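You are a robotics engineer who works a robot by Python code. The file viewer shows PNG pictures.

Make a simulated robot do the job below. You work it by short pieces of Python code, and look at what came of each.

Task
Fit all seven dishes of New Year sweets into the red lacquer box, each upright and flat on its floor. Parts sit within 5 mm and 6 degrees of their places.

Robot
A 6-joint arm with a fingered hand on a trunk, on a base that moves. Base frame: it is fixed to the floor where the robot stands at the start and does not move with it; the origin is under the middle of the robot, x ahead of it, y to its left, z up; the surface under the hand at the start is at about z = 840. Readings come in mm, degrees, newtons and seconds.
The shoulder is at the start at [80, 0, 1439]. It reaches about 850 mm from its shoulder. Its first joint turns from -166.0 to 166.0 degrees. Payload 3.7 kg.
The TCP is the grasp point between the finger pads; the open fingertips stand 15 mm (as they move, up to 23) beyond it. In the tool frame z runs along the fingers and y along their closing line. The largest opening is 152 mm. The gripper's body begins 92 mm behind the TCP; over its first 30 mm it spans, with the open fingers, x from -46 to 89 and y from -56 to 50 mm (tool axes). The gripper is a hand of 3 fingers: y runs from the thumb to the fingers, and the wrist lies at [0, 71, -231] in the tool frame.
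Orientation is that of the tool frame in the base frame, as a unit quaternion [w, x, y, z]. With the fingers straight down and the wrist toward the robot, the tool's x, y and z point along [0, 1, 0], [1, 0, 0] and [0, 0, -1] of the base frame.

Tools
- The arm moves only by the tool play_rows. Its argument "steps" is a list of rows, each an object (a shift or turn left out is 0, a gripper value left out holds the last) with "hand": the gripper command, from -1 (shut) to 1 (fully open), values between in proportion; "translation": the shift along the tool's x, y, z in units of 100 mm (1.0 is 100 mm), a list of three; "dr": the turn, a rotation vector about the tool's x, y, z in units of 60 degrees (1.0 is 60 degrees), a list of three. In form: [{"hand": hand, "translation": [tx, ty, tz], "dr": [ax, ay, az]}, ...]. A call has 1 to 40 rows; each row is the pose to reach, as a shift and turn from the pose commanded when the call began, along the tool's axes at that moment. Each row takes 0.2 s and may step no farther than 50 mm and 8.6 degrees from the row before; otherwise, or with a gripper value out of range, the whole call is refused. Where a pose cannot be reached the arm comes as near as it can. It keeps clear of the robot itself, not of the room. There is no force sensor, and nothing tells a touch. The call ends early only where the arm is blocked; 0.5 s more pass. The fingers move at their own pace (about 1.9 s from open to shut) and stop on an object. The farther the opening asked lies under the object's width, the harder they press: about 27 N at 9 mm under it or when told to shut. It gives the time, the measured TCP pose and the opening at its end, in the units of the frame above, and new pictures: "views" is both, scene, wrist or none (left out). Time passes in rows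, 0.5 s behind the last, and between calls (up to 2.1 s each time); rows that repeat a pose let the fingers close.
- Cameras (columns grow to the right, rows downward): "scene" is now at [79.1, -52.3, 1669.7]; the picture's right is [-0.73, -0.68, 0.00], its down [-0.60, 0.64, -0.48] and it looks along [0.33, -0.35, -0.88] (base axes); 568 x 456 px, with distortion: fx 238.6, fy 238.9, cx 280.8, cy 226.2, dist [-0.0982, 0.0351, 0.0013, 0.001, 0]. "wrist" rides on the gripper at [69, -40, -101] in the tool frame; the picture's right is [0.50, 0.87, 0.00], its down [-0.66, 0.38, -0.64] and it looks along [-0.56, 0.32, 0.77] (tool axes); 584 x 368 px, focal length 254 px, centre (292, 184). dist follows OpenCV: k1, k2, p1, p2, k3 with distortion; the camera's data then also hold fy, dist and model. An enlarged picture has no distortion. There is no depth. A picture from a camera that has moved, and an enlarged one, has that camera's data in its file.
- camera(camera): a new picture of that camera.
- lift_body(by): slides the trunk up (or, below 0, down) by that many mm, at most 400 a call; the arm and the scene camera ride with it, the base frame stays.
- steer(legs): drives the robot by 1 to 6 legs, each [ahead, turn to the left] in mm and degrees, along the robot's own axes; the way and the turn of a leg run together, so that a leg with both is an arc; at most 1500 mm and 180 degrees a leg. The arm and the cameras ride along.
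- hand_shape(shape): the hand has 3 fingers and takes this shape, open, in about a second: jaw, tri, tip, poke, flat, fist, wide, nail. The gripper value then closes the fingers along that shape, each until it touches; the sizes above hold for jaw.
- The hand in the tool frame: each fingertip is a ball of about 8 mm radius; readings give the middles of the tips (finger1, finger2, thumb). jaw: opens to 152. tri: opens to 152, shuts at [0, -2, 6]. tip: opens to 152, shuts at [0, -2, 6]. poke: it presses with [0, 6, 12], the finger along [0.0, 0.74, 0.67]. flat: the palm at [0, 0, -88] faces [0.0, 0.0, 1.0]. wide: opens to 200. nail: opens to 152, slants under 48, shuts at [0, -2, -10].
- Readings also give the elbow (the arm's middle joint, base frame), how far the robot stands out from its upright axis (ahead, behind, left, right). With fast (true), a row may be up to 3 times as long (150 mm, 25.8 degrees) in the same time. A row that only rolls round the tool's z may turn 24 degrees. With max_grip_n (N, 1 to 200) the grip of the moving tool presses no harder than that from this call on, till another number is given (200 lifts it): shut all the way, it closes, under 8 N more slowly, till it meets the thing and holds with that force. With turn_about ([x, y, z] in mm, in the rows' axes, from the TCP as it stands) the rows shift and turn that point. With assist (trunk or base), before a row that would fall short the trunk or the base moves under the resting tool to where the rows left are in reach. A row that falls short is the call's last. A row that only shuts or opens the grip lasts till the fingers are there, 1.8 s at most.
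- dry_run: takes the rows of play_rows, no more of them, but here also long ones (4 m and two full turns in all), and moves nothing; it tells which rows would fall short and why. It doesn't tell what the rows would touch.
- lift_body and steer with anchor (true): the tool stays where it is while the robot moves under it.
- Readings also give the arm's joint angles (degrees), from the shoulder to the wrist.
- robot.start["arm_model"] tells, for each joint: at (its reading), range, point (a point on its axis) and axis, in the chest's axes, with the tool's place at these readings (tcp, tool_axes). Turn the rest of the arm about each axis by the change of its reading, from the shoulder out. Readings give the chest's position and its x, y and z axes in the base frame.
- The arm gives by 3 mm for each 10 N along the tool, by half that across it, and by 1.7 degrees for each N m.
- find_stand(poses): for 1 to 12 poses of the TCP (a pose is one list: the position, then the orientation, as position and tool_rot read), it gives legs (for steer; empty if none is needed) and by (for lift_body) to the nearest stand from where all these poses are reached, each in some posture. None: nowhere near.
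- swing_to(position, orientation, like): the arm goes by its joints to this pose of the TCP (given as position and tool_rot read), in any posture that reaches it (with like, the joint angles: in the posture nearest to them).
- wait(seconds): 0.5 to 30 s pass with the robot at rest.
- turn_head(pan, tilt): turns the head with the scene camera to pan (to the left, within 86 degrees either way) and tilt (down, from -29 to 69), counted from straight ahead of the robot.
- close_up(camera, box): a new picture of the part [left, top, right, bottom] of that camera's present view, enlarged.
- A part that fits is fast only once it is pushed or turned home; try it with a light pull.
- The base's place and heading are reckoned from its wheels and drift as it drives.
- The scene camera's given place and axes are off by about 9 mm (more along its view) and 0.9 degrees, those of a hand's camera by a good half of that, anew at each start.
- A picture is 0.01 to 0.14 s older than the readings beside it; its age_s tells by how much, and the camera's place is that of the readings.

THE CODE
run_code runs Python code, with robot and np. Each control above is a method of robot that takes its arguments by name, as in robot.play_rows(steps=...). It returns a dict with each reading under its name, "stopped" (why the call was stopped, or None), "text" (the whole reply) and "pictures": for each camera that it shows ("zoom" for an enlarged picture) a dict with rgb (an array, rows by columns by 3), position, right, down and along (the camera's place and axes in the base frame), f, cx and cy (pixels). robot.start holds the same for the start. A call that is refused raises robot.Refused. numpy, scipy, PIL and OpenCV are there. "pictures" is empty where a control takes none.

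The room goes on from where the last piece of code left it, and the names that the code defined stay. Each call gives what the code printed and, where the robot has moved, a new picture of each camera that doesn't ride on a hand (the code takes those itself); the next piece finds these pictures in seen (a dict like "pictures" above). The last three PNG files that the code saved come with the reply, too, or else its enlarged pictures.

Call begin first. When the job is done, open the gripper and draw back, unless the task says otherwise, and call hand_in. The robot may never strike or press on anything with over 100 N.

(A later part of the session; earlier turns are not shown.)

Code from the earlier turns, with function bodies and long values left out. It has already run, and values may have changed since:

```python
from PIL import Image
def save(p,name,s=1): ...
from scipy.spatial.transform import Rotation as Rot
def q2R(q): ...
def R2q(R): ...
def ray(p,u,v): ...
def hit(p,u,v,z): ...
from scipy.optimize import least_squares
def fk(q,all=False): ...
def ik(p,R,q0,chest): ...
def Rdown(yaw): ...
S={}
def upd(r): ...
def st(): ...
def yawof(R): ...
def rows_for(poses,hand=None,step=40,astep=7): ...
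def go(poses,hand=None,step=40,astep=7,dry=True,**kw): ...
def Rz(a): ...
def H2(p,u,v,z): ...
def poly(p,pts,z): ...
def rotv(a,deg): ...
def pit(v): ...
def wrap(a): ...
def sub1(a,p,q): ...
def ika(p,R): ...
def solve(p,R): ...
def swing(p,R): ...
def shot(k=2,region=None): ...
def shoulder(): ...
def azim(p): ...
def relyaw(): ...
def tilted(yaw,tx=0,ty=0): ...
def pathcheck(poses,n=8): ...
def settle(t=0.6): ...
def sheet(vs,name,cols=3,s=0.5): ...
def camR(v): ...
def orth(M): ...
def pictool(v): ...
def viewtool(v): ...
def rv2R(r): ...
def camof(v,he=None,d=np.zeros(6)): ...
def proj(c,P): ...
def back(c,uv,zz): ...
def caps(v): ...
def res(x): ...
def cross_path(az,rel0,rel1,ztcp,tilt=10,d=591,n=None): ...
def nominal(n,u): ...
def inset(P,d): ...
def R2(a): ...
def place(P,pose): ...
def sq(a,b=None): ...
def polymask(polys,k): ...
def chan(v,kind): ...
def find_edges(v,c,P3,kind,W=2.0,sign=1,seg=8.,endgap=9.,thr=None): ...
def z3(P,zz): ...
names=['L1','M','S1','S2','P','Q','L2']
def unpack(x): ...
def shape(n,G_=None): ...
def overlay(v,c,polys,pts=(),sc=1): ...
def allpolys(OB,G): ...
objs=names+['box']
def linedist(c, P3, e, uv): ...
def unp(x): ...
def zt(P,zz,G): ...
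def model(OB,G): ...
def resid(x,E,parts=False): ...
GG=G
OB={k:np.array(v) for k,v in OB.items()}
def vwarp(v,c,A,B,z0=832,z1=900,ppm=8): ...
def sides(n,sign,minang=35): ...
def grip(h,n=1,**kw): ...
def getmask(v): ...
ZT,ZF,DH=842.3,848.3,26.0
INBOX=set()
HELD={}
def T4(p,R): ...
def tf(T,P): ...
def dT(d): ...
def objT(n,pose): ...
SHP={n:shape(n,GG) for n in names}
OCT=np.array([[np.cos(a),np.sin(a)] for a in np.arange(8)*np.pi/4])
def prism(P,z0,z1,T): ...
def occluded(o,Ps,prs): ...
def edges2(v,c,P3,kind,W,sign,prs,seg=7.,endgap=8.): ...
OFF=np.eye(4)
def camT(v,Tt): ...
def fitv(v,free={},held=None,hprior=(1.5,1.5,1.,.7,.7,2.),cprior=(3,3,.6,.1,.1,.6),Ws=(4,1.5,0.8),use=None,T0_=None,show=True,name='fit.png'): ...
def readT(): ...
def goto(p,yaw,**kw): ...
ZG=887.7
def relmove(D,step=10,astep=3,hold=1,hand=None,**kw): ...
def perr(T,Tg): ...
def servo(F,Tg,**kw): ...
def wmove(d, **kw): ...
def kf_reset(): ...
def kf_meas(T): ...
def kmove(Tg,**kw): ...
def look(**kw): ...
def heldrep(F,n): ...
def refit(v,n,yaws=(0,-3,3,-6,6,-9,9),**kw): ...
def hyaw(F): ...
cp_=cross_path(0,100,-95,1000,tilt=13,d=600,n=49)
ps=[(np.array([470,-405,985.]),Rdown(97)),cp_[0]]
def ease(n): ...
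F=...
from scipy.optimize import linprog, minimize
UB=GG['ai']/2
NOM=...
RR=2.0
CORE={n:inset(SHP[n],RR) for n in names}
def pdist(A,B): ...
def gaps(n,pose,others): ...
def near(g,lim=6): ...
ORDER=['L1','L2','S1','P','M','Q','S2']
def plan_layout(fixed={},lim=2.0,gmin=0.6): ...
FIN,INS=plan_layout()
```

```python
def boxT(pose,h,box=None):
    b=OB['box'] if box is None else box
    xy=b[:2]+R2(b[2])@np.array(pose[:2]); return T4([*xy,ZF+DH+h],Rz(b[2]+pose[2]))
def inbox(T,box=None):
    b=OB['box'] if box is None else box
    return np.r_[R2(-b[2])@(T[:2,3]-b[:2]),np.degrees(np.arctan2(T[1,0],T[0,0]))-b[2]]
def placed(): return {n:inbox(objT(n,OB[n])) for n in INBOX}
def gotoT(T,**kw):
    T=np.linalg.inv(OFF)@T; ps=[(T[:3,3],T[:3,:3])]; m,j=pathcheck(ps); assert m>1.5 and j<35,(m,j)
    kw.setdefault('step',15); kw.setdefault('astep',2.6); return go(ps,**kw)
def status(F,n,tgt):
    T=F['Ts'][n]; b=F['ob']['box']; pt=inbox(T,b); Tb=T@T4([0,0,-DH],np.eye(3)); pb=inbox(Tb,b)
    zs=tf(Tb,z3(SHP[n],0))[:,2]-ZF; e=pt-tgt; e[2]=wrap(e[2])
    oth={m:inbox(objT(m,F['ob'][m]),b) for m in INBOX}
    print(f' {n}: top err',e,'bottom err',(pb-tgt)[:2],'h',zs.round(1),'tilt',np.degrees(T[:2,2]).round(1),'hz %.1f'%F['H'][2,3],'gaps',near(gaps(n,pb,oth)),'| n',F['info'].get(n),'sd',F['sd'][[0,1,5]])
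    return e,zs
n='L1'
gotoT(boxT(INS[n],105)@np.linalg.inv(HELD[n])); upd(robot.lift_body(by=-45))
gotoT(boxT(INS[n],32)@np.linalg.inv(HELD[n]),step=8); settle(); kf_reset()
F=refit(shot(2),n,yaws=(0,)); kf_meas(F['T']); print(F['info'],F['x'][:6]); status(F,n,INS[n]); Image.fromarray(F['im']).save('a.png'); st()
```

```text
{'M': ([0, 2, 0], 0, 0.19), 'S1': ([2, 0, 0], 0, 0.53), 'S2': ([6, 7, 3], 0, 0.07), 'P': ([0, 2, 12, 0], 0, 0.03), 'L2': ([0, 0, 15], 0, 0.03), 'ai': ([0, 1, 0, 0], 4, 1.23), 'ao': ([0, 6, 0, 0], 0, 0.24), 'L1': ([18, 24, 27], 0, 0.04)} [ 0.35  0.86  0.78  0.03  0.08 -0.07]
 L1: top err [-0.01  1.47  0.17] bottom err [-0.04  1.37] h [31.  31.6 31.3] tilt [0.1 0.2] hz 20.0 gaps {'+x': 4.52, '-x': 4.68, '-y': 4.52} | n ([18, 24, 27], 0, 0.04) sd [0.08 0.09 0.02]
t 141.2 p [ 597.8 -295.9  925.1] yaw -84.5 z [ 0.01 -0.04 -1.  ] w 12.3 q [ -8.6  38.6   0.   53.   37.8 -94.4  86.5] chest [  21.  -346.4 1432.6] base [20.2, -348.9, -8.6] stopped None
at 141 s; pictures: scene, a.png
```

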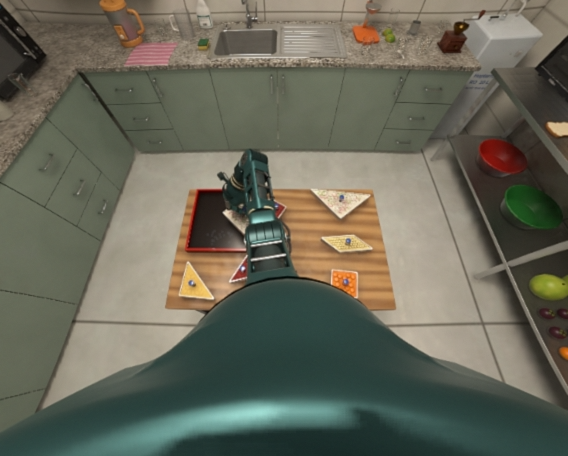

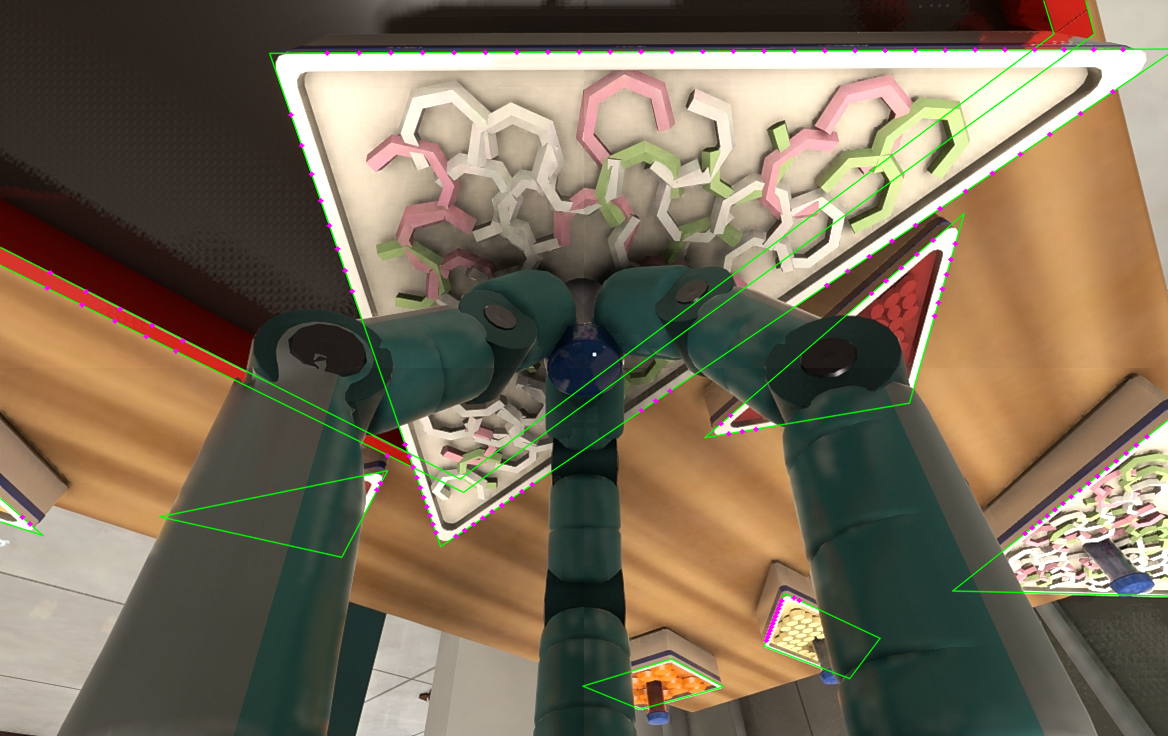

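```python
def hstep(n,pose,h,step=3,free={},name='a.png',yaws=(0,),**kw):
    kmove(boxT(pose,h)@np.linalg.inv(HELD[n]),step=step,astep=1.5)
    F=refit(shot(2),n,yaws=yaws,free=free,**kw); kf_meas(F['T']); e,zs=status(F,n,pose); Image.fromarray(F['im']).save(name); F['e']=e; F['zs']=zs; return F
for h in (22,12,3):
    F=hstep(n,INS[n],h); assert np.abs(F['e'][:2]).max()<2 and abs(F['e'][2])<1 and np.ptp(F['zs'])<4
```

```text
L1: top err [-0.    0.43  0.18] bottom err [-0.01  0.33] h [22.  22.6 22.4] tilt [0.1 0.2] hz 20.0 gaps {'+x': 4.48, '-x': 4.71, '-y': 3.43} | n ([18, 24, 27], 0, 0.05) sd [0.14 0.1  0.03]
 L1: top err [-0.24  0.1  -0.22] bottom err [-0.25  0.11] h [11.4 11.4 11.4] tilt [ 0. -0.] hz 20.1 gaps {'+x': 5.0, '-x': 4.2, '-y': 3.15} | n ([18, 24, 27], 0, 0.04) sd [0.15 0.1  0.04]
 L1: top err [ 0.31 -0.27 -0.24] bottom err [ 0.28 -0.28] h [2.7 2.9 2.7] tilt [0.1 0. ] hz 20.0 gaps {'+x': 4.49, '-x': 4.7, '-y': 2.7} | n ([18, 24, 27], 0, 0.03) sd [0.14 0.07 0.04]
at 146 s; pictures: scene, a.png
```

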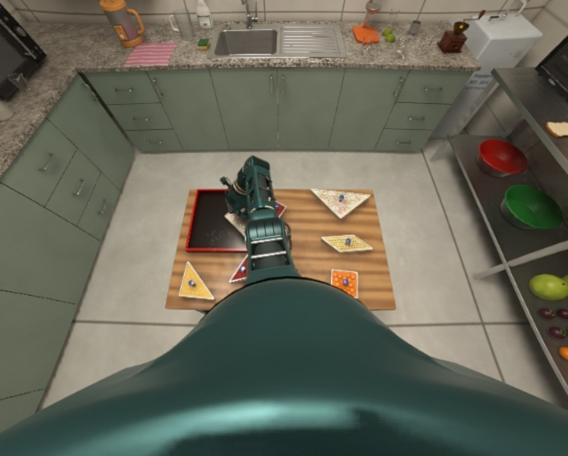

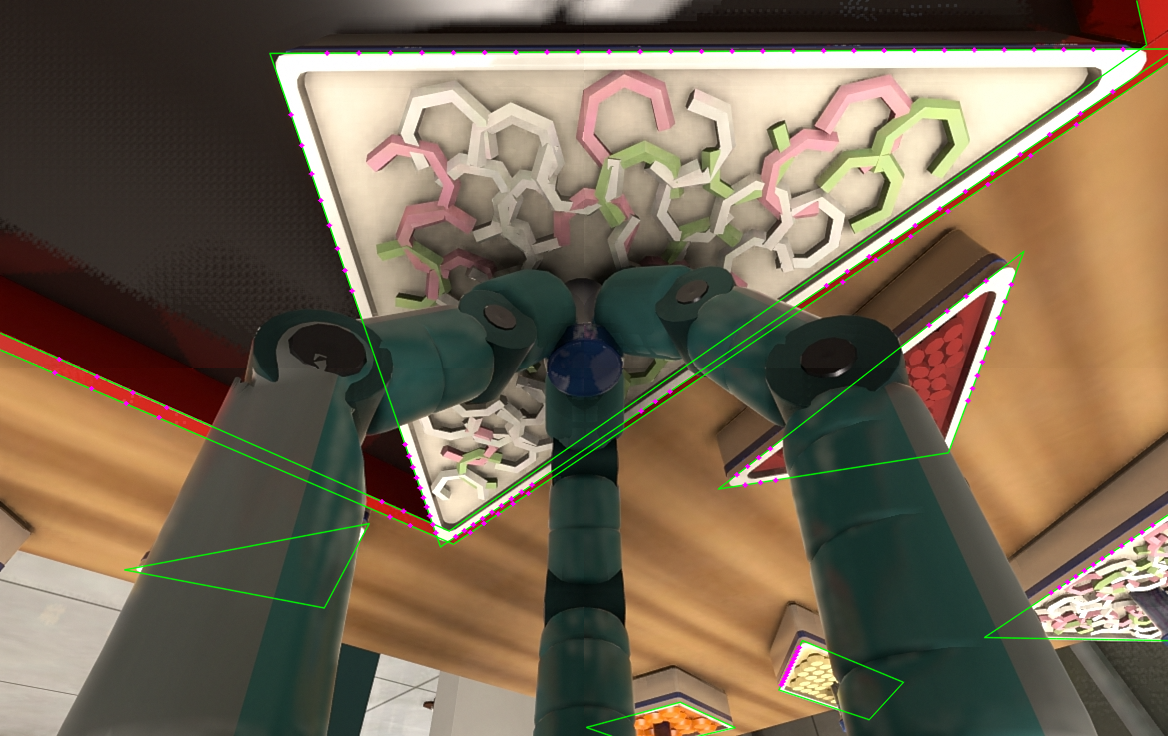

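```python
tg=NOM[n]+[0.3,-0.1,0]
F=hstep(n,tg,1.8,step=1.5)
F=hstep(n,tg,-1.0,step=1.0)
```

```text
L1: top err [-0.62  0.2   0.21] bottom err [-0.57  0.24] h [2.3 1.9 2.3] tilt [-0.1 -0.1] hz 19.9 gaps {'+x': 4.71, '-x': 4.48, '-y': 0.27} | n ([18, 25, 27], 0, 0.05) sd [0.13 0.1  0.03]
 L1: top err [-0.36  0.2   0.17] bottom err [-0.34  0.09] h [1.5 1.9 2.2] tilt [-0.   0.2] hz 19.6 gaps {'+x': 4.51, '-x': 4.68, '-y': 0.21} | n ([18, 25, 27], 0, 0.04) sd [0.13 0.1  0.03]
at 148 s; pictures: scene, a.png
```

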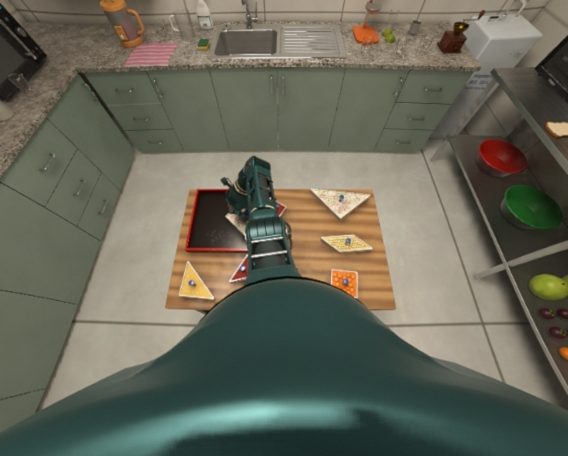

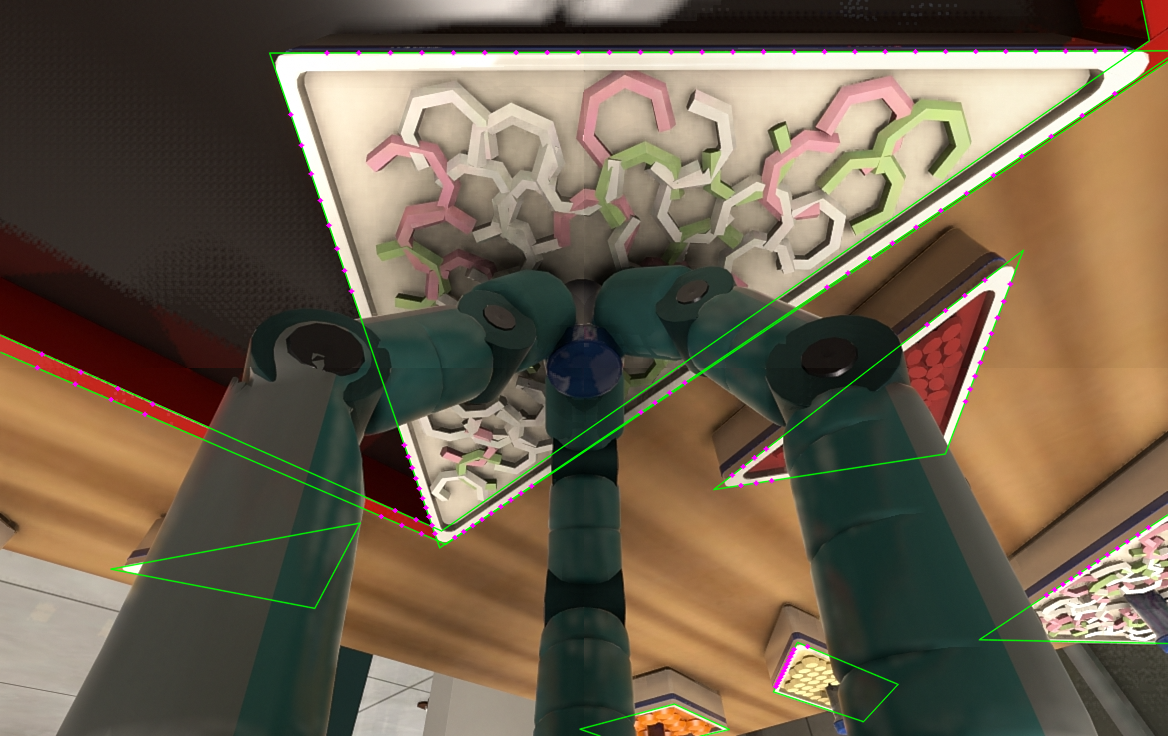

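```python
def release(n):
    robot.play_rows(steps=[{'hand':h} for h in (-0.85,-0.8,-0.75,-0.7,-0.6,-0.45,-0.45)]); settle()
release(n); print(S['w'])
F=refit(shot(2),n,yaws=(0,)); status(F,n,tg); Image.fromarray(F['im']).save('a.png')
Td=F['Ts'][n]; wmove([0,0,45],step=8)
F2=fitv(shot(2),use=[m for m in objs if m!=n],name=None,show=False); HELD[n]=np.linalg.inv(F2['T'])@Td
F=refit(F2['v'],n,yaws=(0,)); status(F,n,tg); print(F['info']); Image.fromarray(F['im']).save('b.png')
```

```text
42.9
 L1: top err [-0.53 -0.14  0.18] bottom err [-0.52 -0.27] h [1.2 1.7 1.9] tilt [0.  0.3] hz 17.1 gaps {'+x': 4.68, '-x': 4.51, '-y': -0.19} | n ([19, 24, 27], 0, 0.05) sd [0.14 0.07 0.02]
 L1: top err [-0.32 -0.02  0.18] bottom err [-0.32 -0.19] h [1.3 2.1 2.1] tilt [0.1 0.4] hz 62.6 gaps {'+x': 4.49, '-x': 4.71, '-y': -0.1} | n ([16, 28, 27], 0, 0.02) sd [0.07 0.05 0.01]
{'M': ([2, 4, 0], 0, 0.31), 'S1': ([12, 5, 0], 0, 0.19), 'S2': ([4, 9, 8], 0, 0.16), 'P': ([0, 14, 12, 0], 0, 0.15), 'L2': ([0, 0, 9], 0, 0.19), 'ai': ([0, 8, 0, 0], 0, 0.39), 'ao': ([0, 9, 7, 0], 0, 0.09), 'L1': ([16, 28, 27], 0, 0.02)}
at 153 s; pictures: scene, a.png, b.png
```

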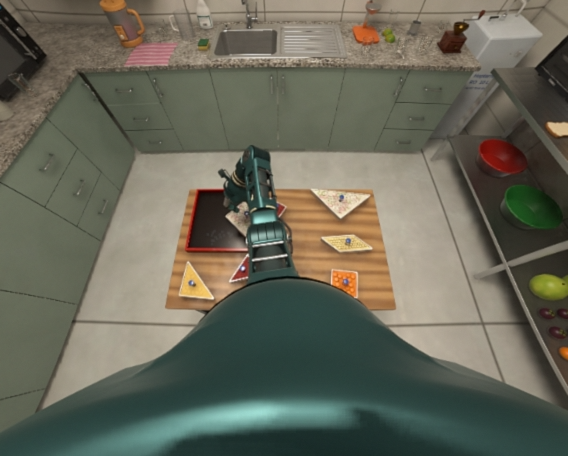

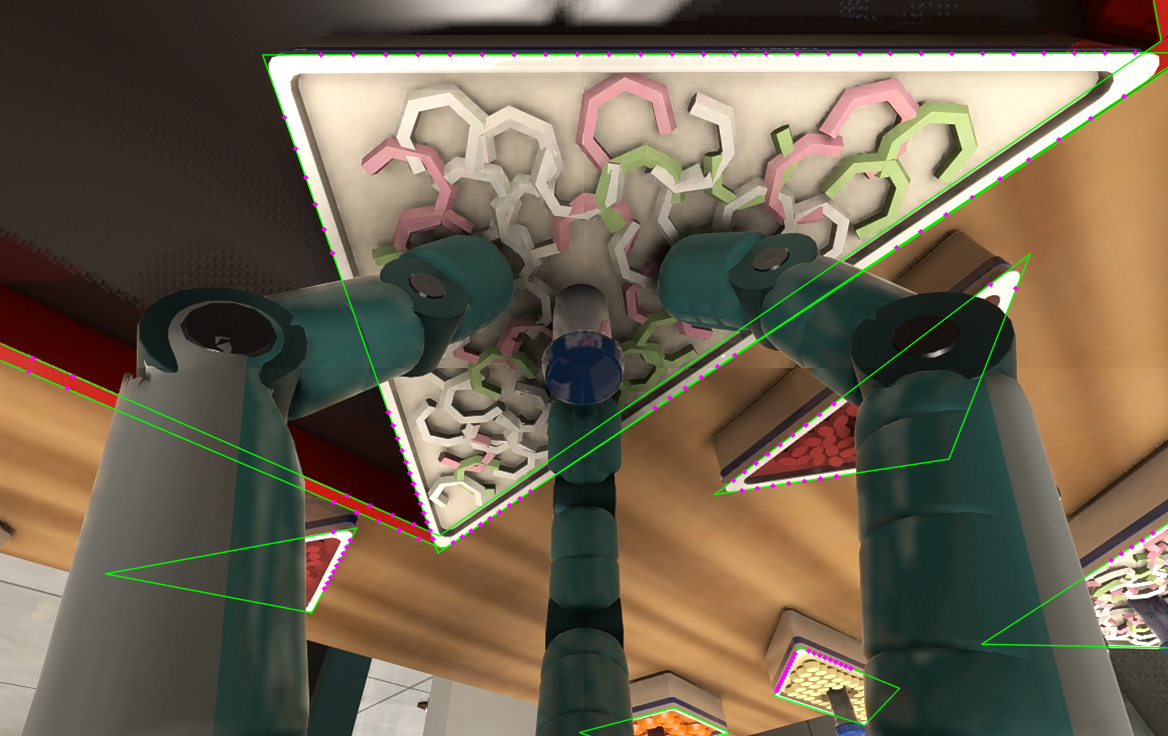

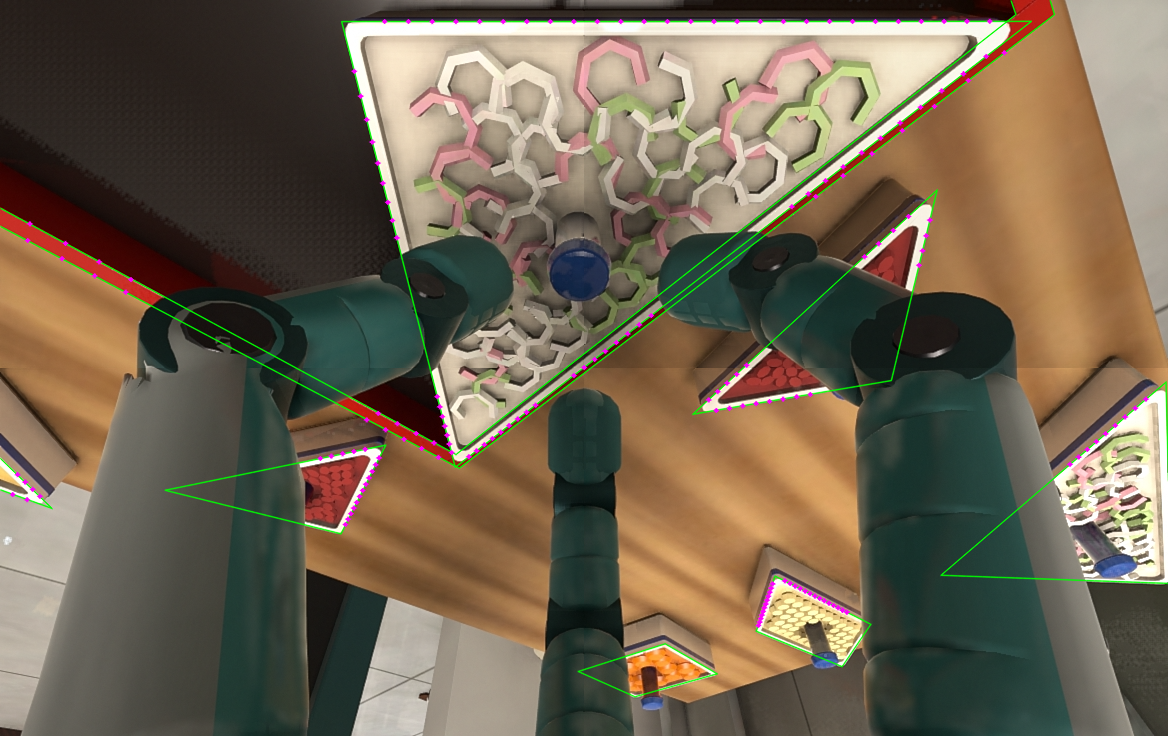

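```python
DH=28.0; ZT=GG['zd']-DH; ZF=876.2-DH
def commit(n,F):
    T=F['Ts'][n]; INBOX.add(n); OB[n]=np.array([T[0,3],T[1,3],np.degrees(np.arctan2(T[1,0],T[0,0]))]); HELD.pop(n,None)
commit('L1',F)
F=fitv(F['v'],free={'L1':(1,1,1),'box':(1,1,.5)},name=None); OB['L1']=F['ob']['L1']; print(inbox(objT('L1',OB['L1']))-NOM['L1'])
goto([597,-297,1000],-115,step=20)
upd(robot.steer(legs=[[90,0]])); upd(robot.lift_body(by=-42)); st()
def relocate(show=True,name='a.png'):
    global OFF
    v=shot(2); F=fitv(v,cprior=(10,10,1,.15,.15,1.5),Ws=(9,5,2,0.8),show=show,name=name)
    Tr=T4(*viewtool(v)); a=wrap(yawof(F['T'][:3,:3])-yawof(Tr[:3,:3])); t=F['T'][:3,3]-Rz(a)@Tr[:3,3]; t[2]=0; OFF=T4(t,Rz(a)); print(' OFF',t,a); return F
F=relocate()
```

```text
edges {'L1': ([16, 28, 27], 0, 0.05), 'M': ([2, 4, 0], 0, 0.45), 'S1': ([12, 5, 0], 0, 0.16), 'S2': ([5, 9, 8], 0, 0.16), 'P': ([0, 14, 12, 0], 0, 0.13), 'L2': ([0, 0, 9], 0, 0.19), 'ai': ([0, 8, 0, 0], 0, 0.23), 'ao': ([0, 9, 7, 0], 0, 0.18)}
 cam d [ 0.56 -0.11  0.18 -0.03  0.04  0.01] sd [0.09 0.06 0.04 0.01 0.02 0.02] {'L1': array([ 0.06, -0.12, -0.03]), 'box': array([ 0.01,  0.19, -0.11])}
[ 0.05 -0.23  0.16]
t 157.7 p [ 686.5 -309.6  958.6] yaw -115.4 z [ 0. -0. -1.] w 42.9 q [ -8.3  32.3   0.   80.2  35.4 -92.3 123.1] chest [ 109.8 -360.  1392.9] base [110.9, -358.2, -8.8] stopped None
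 edges {'L1': ([19, 13, 14], 0, 0.22), 'S1': ([12, 18, 0], 0, 0.16), 'S2': ([0, 10, 5], 0, 0.24), 'L2': ([0, 0, 11], 0, 0.14), 'ai': ([10, 4, 0, 8], 0, 0.13), 'ao': ([9, 0, 9, 8], 0, 0.15)}
 cam d [ 0.05  0.25  0.04  0.03 -0.06  0.09] sd [0.04 0.04 0.05 0.01 0.02 0.01] {}
 OFF [-0.44 -0.83  0.  ] 0.0900997123238767
at 158 s; pictures: scene, a.png
```

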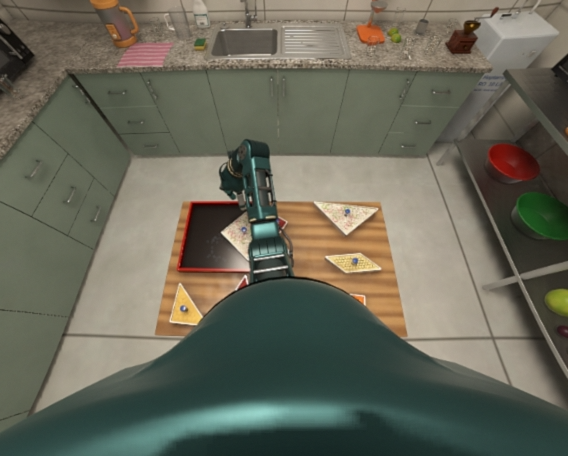

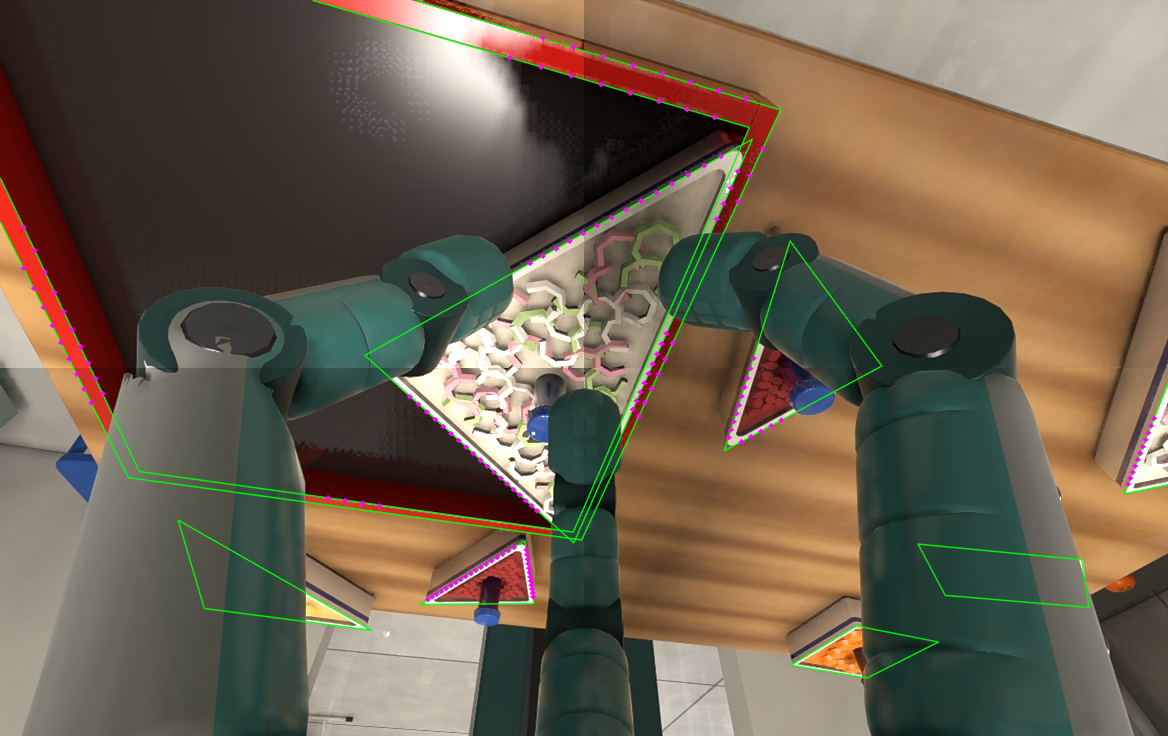

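```python
F=fitv(F['v'],free={'L1':(.5,.5,.3),'box':(.5,.5,.3)},name=None); print(inbox(objT('L1',F['ob']['L1']),F['ob']['box'])-NOM['L1'])
OB['L1']=(OB['L1']+F['ob']['L1'])/2
def approach(n,yaw,via=None):
    xy=OB[n][:2]
    goto([*xy,955],yaw); goto([*xy,925],yaw,step=15); settle(); kf_reset()
    F=look(Ws=(6,2,0.8)); print(F['info'],F['x'][:6])
    for zz in (905,893,ZG):
        Tg=T4([*xy,zz],Rdown(yaw)); kmove(Tg,step=6); F=look(); e=perr(F['T'],Tg); print(zz,e)
        assert np.abs(e[:3]).max()<3
    if np.abs(e[:2]).max()>0.7: kmove(Tg); F=look(); print('again',perr(F['T'],Tg))
    print(F['info']); HELD[n]=np.linalg.inv(F['T'])@objT(n,OB[n]); return F
for zz in(ZG,955): print(solve([*OB['L2'][:2],zz],Rdown(-146)))
n='L2'; F=approach(n,-146)
```

```text
edges {'L1': ([19, 13, 14], 0, 0.24), 'S1': ([12, 18, 0], 0, 0.12), 'S2': ([0, 10, 5], 0, 0.05), 'L2': ([0, 0, 11], 0, 0.06), 'ai': ([9, 3, 0, 8], 0, 0.11), 'ao': ([9, 0, 9, 8], 0, 0.18)}
 cam d [-0.02  0.24 -0.06  0.01 -0.03  0.04] sd [0.16 0.1  0.08 0.01 0.03 0.02] {'L1': array([-0.15,  0.38,  0.01]), 'box': array([-0.2 ,  0.02,  0.12])}
[-0.14  0.14  0.04]
(array([ 35.2 ,  39.61,   0.  ,  50.62,  39.33, -82.3 ,  99.64]), np.float64(32.6987407547884))
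(array([ 35.2 ,  39.59,   0.  ,  65.31,  39.  , -93.7 , 108.89]), np.float64(21.304694124378713))
{'L1': ([0, 4, 0], 0, 0.1), 'S2': ([5, 0, 0], 0, 0.18), 'P': ([11, 10, 3, 2], 0, 0.22), 'Q': ([0, 0, 10, 0], 0, 0.36), 'L2': ([17, 39, 13], 0, 0.09), 'ao': ([0, 0, 1, 0], 0, 0.06)} [-0.58  0.06  0.25 -0.08  0.04 -0.08]
905 [ 0.42  0.82 -0.09  0.22 -0.18 -0.07]
893 [-0.97 -0.73 -0.83  0.25 -0.17 -0.09]
887.7 [-0.73  0.21  0.33 -0.2   0.14 -0.1 ]
again [ 0.61 -0.24 -0.08 -0.2   0.17 -0.1 ]
{'S2': ([2, 0, 0], 0, 0.05), 'P': ([8, 10, 0, 0], 0, 0.21), 'Q': ([0, 0, 12, 0], 0, 0.24), 'L2': ([20, 40, 10], 0, 0.13)}
at 166 s; pictures: scene, fit.png
```

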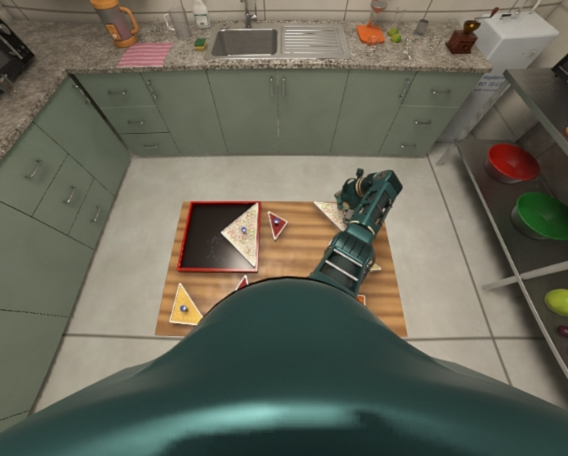

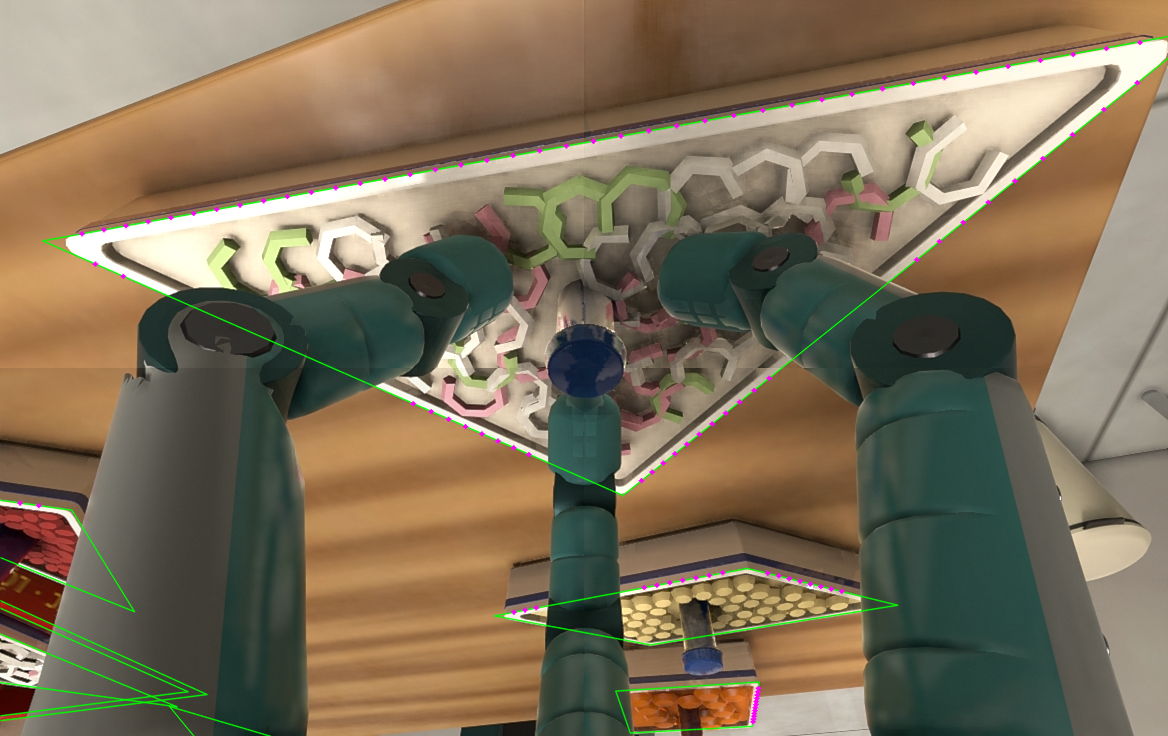

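```python
def pickup(n,force=20):
    grip(-1,4,max_grip_n=force); print(S['w'],S['tips'].tolist())
    F=refit(shot(2),n,yaws=(0,-5,5)); heldrep(F,n); Image.fromarray(F['im']).save('a.png')
    wmove([0,0,12],step=3); settle()
    F=refit(shot(2),n,yaws=(0,-4,4,-8,8)); heldrep(F,n); print(F['info'][n],F['sd'][6:12]); Image.fromarray(F['im']).save('b.png'); return F
F=pickup(n)
```

```text
12.7 [[11.0, 5.7, 5.7], [-11.3, 5.8, 5.9], [-0.8, -12.7, 4.7]]
 dish L2 pos [ 613.4  -681.54  868.43] yaw 164.18 tilt(deg) x,y [-0.17 -0.06] in tool [-0.04 -0.33 18.59] [-0.3   0.12] w 12.7
 dish L2 pos [ 613.69 -681.52  881.71] yaw 164.42 tilt(deg) x,y [-0.35 -0.  ] in tool [-0.09 -0.47 18.42] [-0.35  0.2 ] w 12.7
([18, 39, 10], 0, 0.06) [0.02 0.13 0.04 0.08 0.04 0.03]
at 171 s; pictures: scene, a.png, b.png
```

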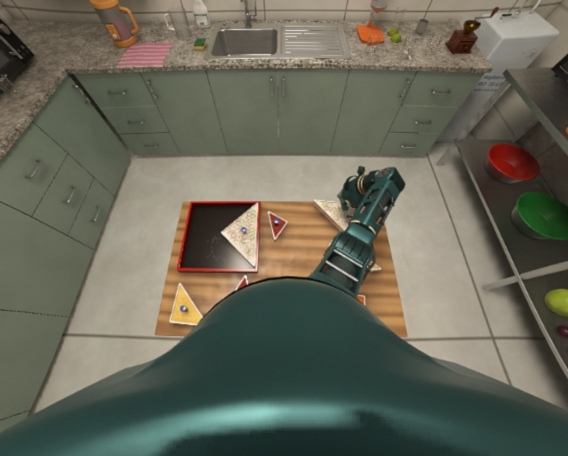

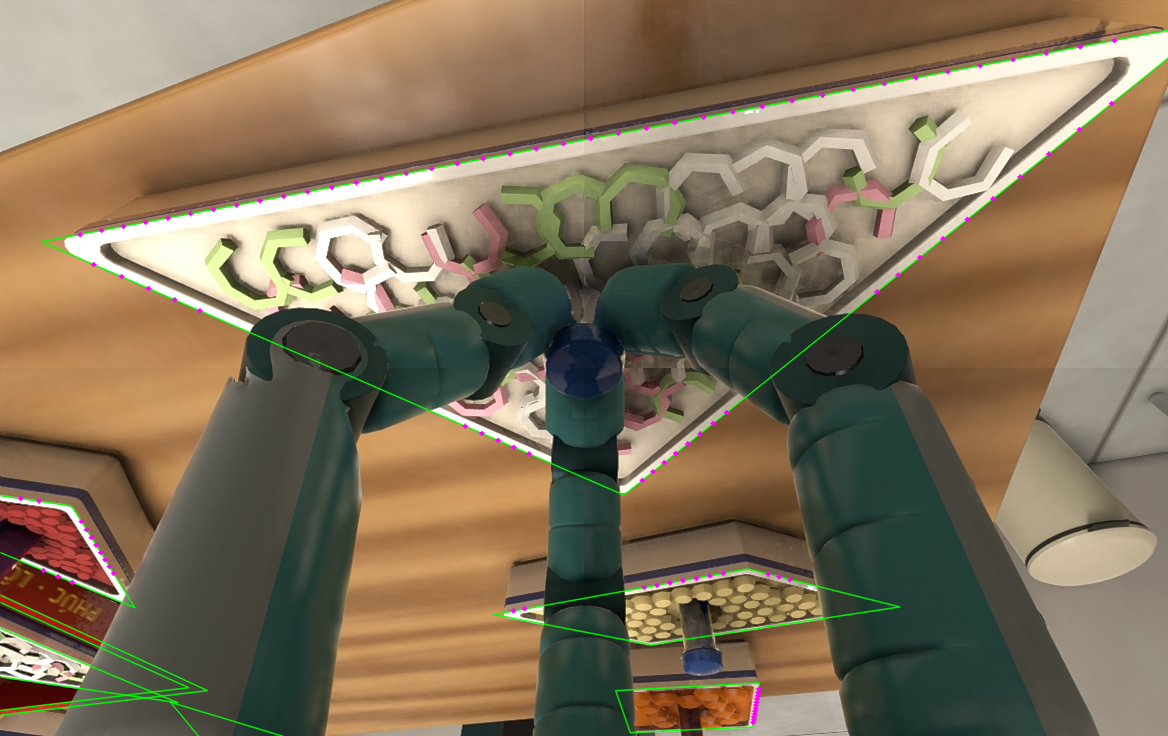

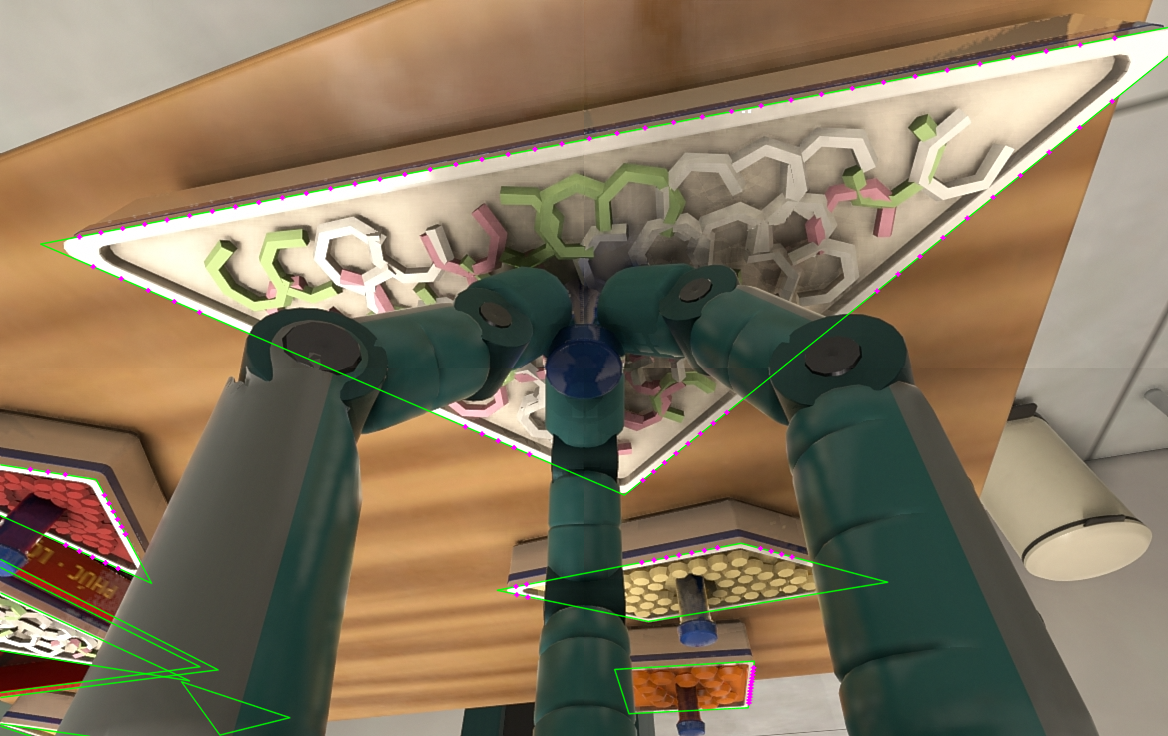

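```python
FIN,INS=plan_layout(placed(),gmin=0.5)
def carry(n,h=75,hh=38):
    Tg=boxT(INS[n],h)@np.linalg.inv(HELD[n]); T=OFF@readT(); T[2,3]=Tg[2,3]
    gotoT(T,step=12); gotoT(Tg,step=20,astep=3)
    gotoT(boxT(INS[n],hh)@np.linalg.inv(HELD[n]),step=8); settle(); kf_reset()
    F=refit(shot(2),n,yaws=(0,-3,3)); kf_meas(F['T']); print(F['info'],F['x'][:6]); status(F,n,INS[n]); Image.fromarray(F['im']).save('a.png'); st(); return F
F=carry(n)
```

```text
L2 final [-0.05 -1.06  0.  ] insert [-1.47  2.35  0.  ] clear 1.92 {'+x': 0.5, '-y': 3.21, 'L1': 0.5, 'S1': 1.94, 'Q': 2.09, 'S2': 3.66}
S1 final [0.24 0.04 0.  ] insert [-4.96 -2.96  0.  ] clear 3.50 {'+y': 0.5, 'L2': 1.94, 'Q': 0.5}
P final [-0.14 -1.91  0.  ] insert [2.86 5.36 0.  ] clear 3.50 {'-x': 0.5, '-y': 2.72, 'L1': 0.5, 'M': 2.72, 'S2': 1.35}
M final [-0.13  0.13  0.  ] insert [ 0.79 -0.79  0.  ] clear 1.42 {'-x': 0.5, '+y': 0.5, 'P': 2.72, 'Q': 1.32}
Q final [0.74 0.74 0.  ] insert [-0.01 -0.55  0.  ] clear 1.70 {'+y': 1.04, 'L2': 2.09, 'S1': 0.5, 'M': 1.32, 'S2': 2.43}
S2 final [-0. -0.  0.] insert [0.32 0.74 0.  ] clear 1.67 {'L1': 1.37, 'L2': 3.66, 'P': 1.35, 'Q': 2.43}
{'L1': ([11, 12, 0], 0, 0.27), 'M': ([0, 0, 18], 0, 0.09), 'S1': ([0, 12, 0], 0, 0.09), 'S2': ([0, 18, 4], 0, 0.19), 'ai': ([9, 0, 0, 20], 0, 0.14), 'ao': ([9, 0, 0, 12], 1, 0.1), 'L2': ([17, 38, 10], 0, 0.08)} [ 0.13  0.32 -0.24  0.06  0.03  0.03]
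 L2: top err [-1.02  0.29  0.78] bottom err [-0.8   0.21] h [36.6 38.  37.3] tilt [-0.4  0.2] hz 18.5 gaps {'+x': 1.03, '+y': 1.16, 'L1': 1.22} | n ([17, 38, 10], 0, 0.08) sd [0.03 0.09 0.01]
t 180.8 p [ 694.4 -227.2  931.6] yaw -140.1 z [-0.01 -0.   -1.  ] w 12.7 q [-20.8  30.7   0.   77.2  18.3 -72.4 152.4] chest [ 109.8 -359.4 1392.7] base [110.8, -358.2, -8.8] stopped None
at 181 s; pictures: scene, a.png
```

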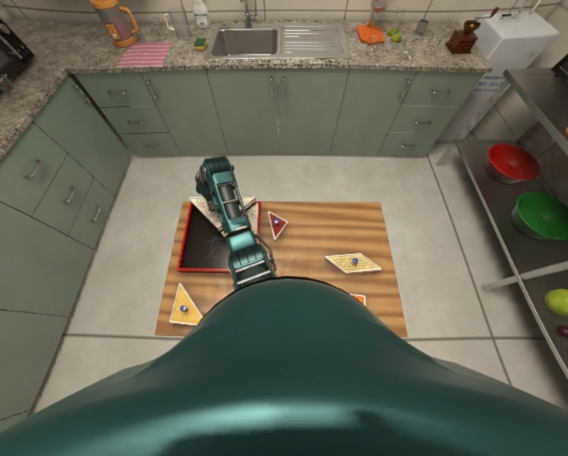

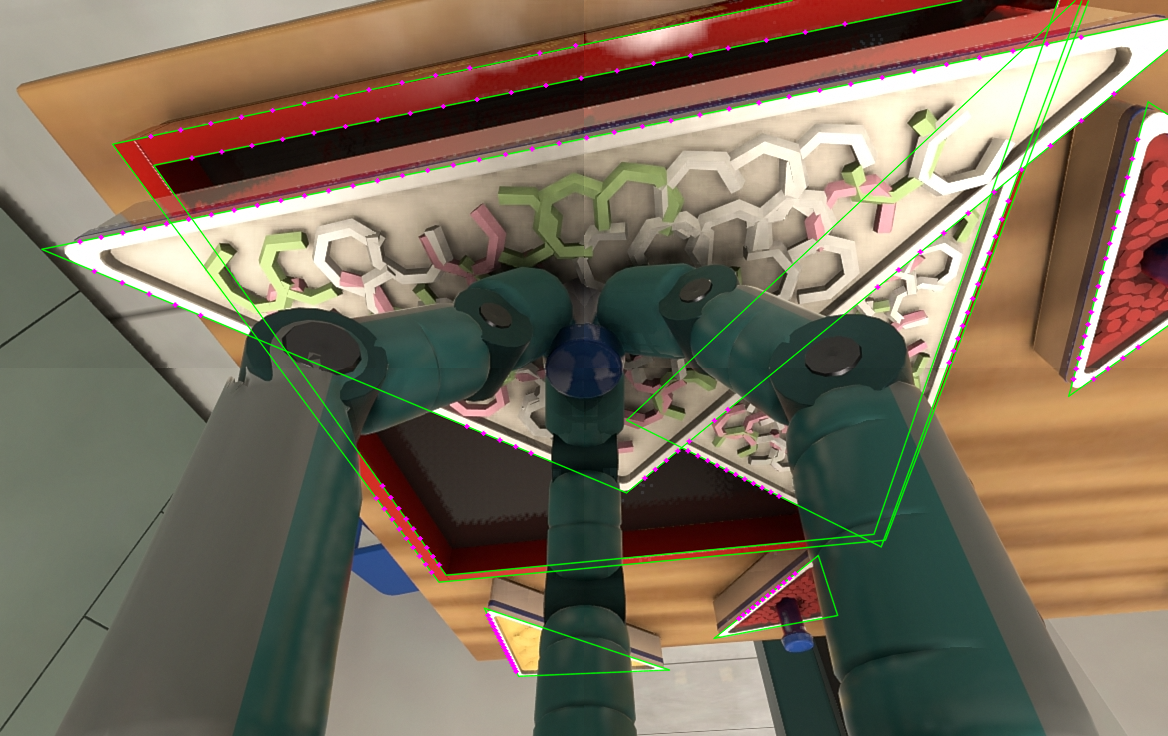

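```python
def descend(n,pose,hs=(32,31,25,17,9,3),tol=1.3):
    for h in hs:
        F=hstep(n,pose,h,hprior=(1.5,1.5,1.5,1.5,1.5,3))
        ok=np.abs(F['e'][:2]).max()<tol+(1 if h>30 else 0) and abs(F['e'][2])<0.8 and np.ptp(F['zs'])<3.5 and abs(F['zs'].mean()-h)<1.8
        if not ok: print('HALT at',h); return F,False
    return F,True
F,ok=descend(n,INS[n])
```

```text
L2: top err [ 1.08 -0.34  0.36] bottom err [ 0.89 -0.38] h [33.1 32.5 32.1] tilt [0.4 0. ] hz 18.4 gaps {'+x': 0.25, '+y': 2.04, 'L1': 2.4} | n ([16, 38, 10], 0, 0.08) sd [0.03 0.08 0.01]
 L2: top err [ 0.02  0.56 -0.12] bottom err [-0.18  0.73] h [32.5 30.7 32.3] tilt [ 0.3 -0.4] hz 18.4 gaps {'+x': 1.85, '+y': 1.27, 'L1': 2.07} | n ([17, 38, 10], 0, 0.1) sd [0.03 0.08 0.01]
 L2: top err [ 0.13 -0.67 -0.13] bottom err [ 0.16 -0.79] h [24.7 25.4 24.3] tilt [-0.   0.3] hz 18.4 gaps {'+x': 1.47, '+y': 2.8, '-y': 5.73, 'L1': 1.2} | n ([16, 38, 10], 0, 0.08) sd [0.03 0.08 0.01]
 L2: top err [ 0.27 -0.24 -0.1 ] bottom err [ 0.27 -0.29] h [17.2 17.4 17. ] tilt [0.  0.1] hz 18.4 gaps {'+x': 1.43, '+y': 2.27, 'L1': 1.71} | n ([17, 38, 10], 0, 0.07) sd [0.02 0.07 0.01]
 L2: top err [-0.17 -0.24 -0.23] bottom err [-0.06 -0.03] h [7.8 7.4 9.3] tilt [-0.3 -0.4] hz 18.5 gaps {'+x': 1.47, '+y': 2.11, 'L1': 1.38} | n ([16, 38, 10], 0, 0.09) sd [0.02 0.07 0.01]
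 L2: top err [ 0.11 -2.28  0.13] bottom err [ 0.17 -2.16] h [4.4 4.1 5.2] tilt [-0.2 -0.2] hz 16.6 gaps {'+x': 1.46, '+y': 3.98, '-y': 4.56, 'L1': 0.77} | n ([16, 38, 9], 0, 0.08) sd [0.02 0.07 0.01]
HALT at 3
at 188 s; pictures: scene, a.png
```

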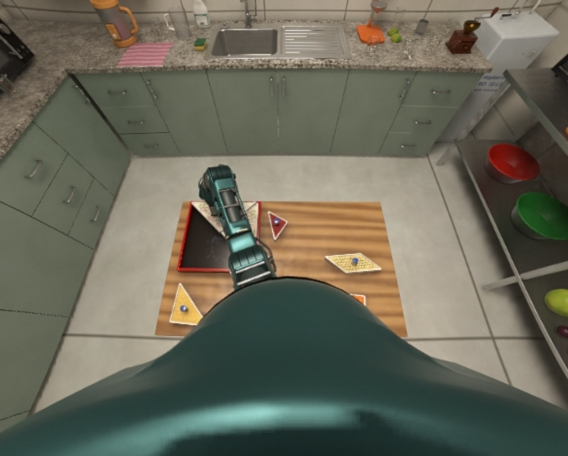

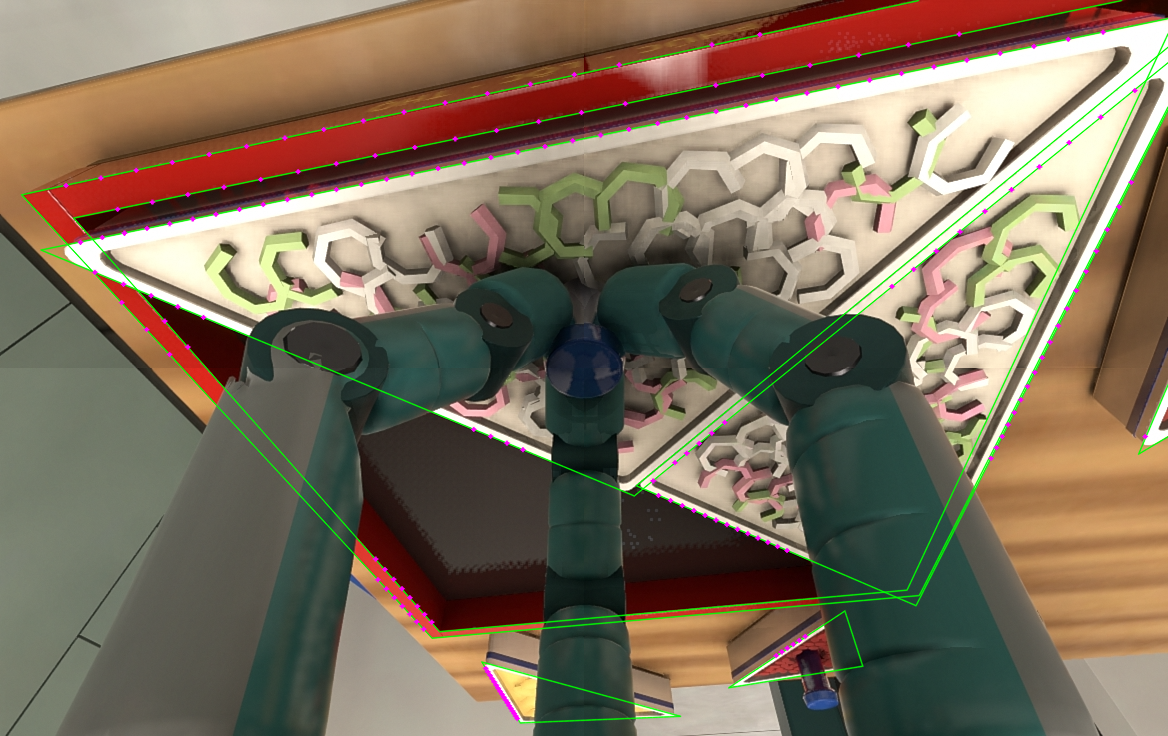

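```python
def fitv(v,free={},held=None,hprior=(1.5,1.5,1.,.7,.7,2.),cprior=(3,3,.6,.1,.1,.6),Ws=(3,1.5,0.8),Wh=4,use=None,T0_=None,show=True,name='fit.png'):
    Tr=OFF@T4(*viewtool(v)); fr=list(free); use=use or [n for n in objs if n!=held]
    def un(x):
        Tt=T4(Tr[:3,3]+x[:3],rv2R(x[3:6])@Tr[:3,:3]); ob={n:OB[n].copy() for n in objs}
        for i,n in enumerate(fr): ob[n]=OB[n]+x[12+3*i:15+3*i]
        Ts={n:objT(n,ob[n]) for n in objs}; H=None
        if held: H=HELD[held]@dT(x[6:12]); Ts[held]=Tt@H
        M={}
        for n in use+([held] if held else []):
            for a in (('ai','ao') if n=='box' else (n,)): M[a]=tf(Ts[n],z3(SHP[a],0))
        return Tt,ob,Ts,H,M
    sig=np.r_[cprior,hprior,np.concatenate([free[n] for n in fr]) if fr else []]
    x=np.zeros(len(sig))
    if T0_ is not None: x[:3]=T0_[:3,3]-Tr[:3,3]; x[3:6]=np.degrees(Rot.from_matrix(T0_[:3,:3]@Tr[:3,:3].T).as_rotvec())
    def rs(x,E,parts=False):
        Tt,ob,Ts,H,M=un(x); c=camT(v,Tt); r={n:linedist(c,M[n],e,uv)/(0.35*v['k']/2) for n,(e,uv) in E.items()}
        if parts: return r
        rr=np.concatenate(list(r.values())); rr=np.sign(rr)*np.sqrt(fsc**2*np.log1p((rr/fsc)**2))
        return np.r_[rr,x/sig]
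    for it,W in enumerate(Ws):
        Tt,ob,Ts,H,M=un(x); c=camT(v,Tt); E={}
        for a,P in M.items():
            prs=[prism(SHP[n],-DH+2,0,Ts[n]) for n in names if n!=a]+[prism(OCT*11,0,28,Ts[n]) for n in names]
            Wa=(Wh if it==0 else min(W,Wh)) if a==held else min(W,2.0) if a in INBOX and W<5 else W
            f=edges2(v,c,P,'r' if a in('ai','ao') else 'w',Wa,-1 if a=='ai' else 1,prs,seg=10 if a in('ai','ao') else 6 if a[0]=='L' else 4.5)
            if f: E[a]=(np.array([q[0] for q in f]),np.array([q[1] for q in f]))
        for fsc in ((10,3) if W>1 else (1.5,)):
            so=least_squares(rs,x,args=(E,),max_nfev=30,x_scale=sig); x=so.x
    Tt,ob,Ts,H,M=un(x); r=rs(x,E,True); sd=np.sqrt(np.diag(np.linalg.inv(so.jac.T@so.jac)))
    info={n:(np.bincount(E[n][0][np.abs(r[n])<2.5],minlength=len(M[n])).tolist(),int((np.abs(r[n])>=2.5).sum()),round(float(np.median(np.abs(r[n]))*.35),2)) for n in E}
    im=overlay(v,camT(v,Tt),[(P,(0,255,0)) for P in M.values()],np.vstack([e[1] for e in E.values()]))
    if name: Image.fromarray(im).save(name)
    if show: print(' edges',info); print(' cam d',x[:6],'sd',sd[:6],*(('held d',x[6:12],'sd',sd[6:12]) if held else ()),{n:x[12+3*i:15+3*i] for i,n in enumerate(fr)})
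    return dict(T=Tt,ob=ob,Ts=Ts,H=H,x=x,sd=sd,info=info,v=v,im=im,E=E)
HLOG=[]
def hstep(n,pose,h,step=3,free={},name='a.png',yaws=(0,),**kw):
    kw.setdefault('Wh',1.3); HLOG.append(HELD[n].copy())
    kmove(boxT(pose,h)@np.linalg.inv(HELD[n]),step=step,astep=1.5)
    F=refit(shot(2),n,yaws=yaws,free=free,**kw); kf_meas(F['T']); e,zs=status(F,n,pose); Image.fromarray(F['im']).save(name); F['e']=e; F['zs']=zs; return F
H=HELD[n].copy(); H[:3,3]=[-0.09,-0.47,18.42]; HELD[n]=H
F=refit(F['v'],n,yaws=(0,),Wh=1.5); status(F,n,INS[n]); heldrep(F,n); Image.fromarray(F['im']).save('a.png')
```

```text
L2: top err [-0.42  0.93  0.25] bottom err [-0.28  0.89] h [2.1 3.  2.5] tilt [-0.3  0.1] hz 18.6 gaps {'+x': 1.66, '+y': 0.85, 'L1': 2.59} | n ([17, 38, 10], 0, 0.05) sd [0.02 0.07 0.01]
 dish L2 pos [ 695.8  -225.46  878.75] yaw 170.67 tilt(deg) x,y [-0.25  0.14] in tool [-0.   -0.64 18.65] [-0.52  0.66] w 12.4
at 188 s; pictures: a.png
```

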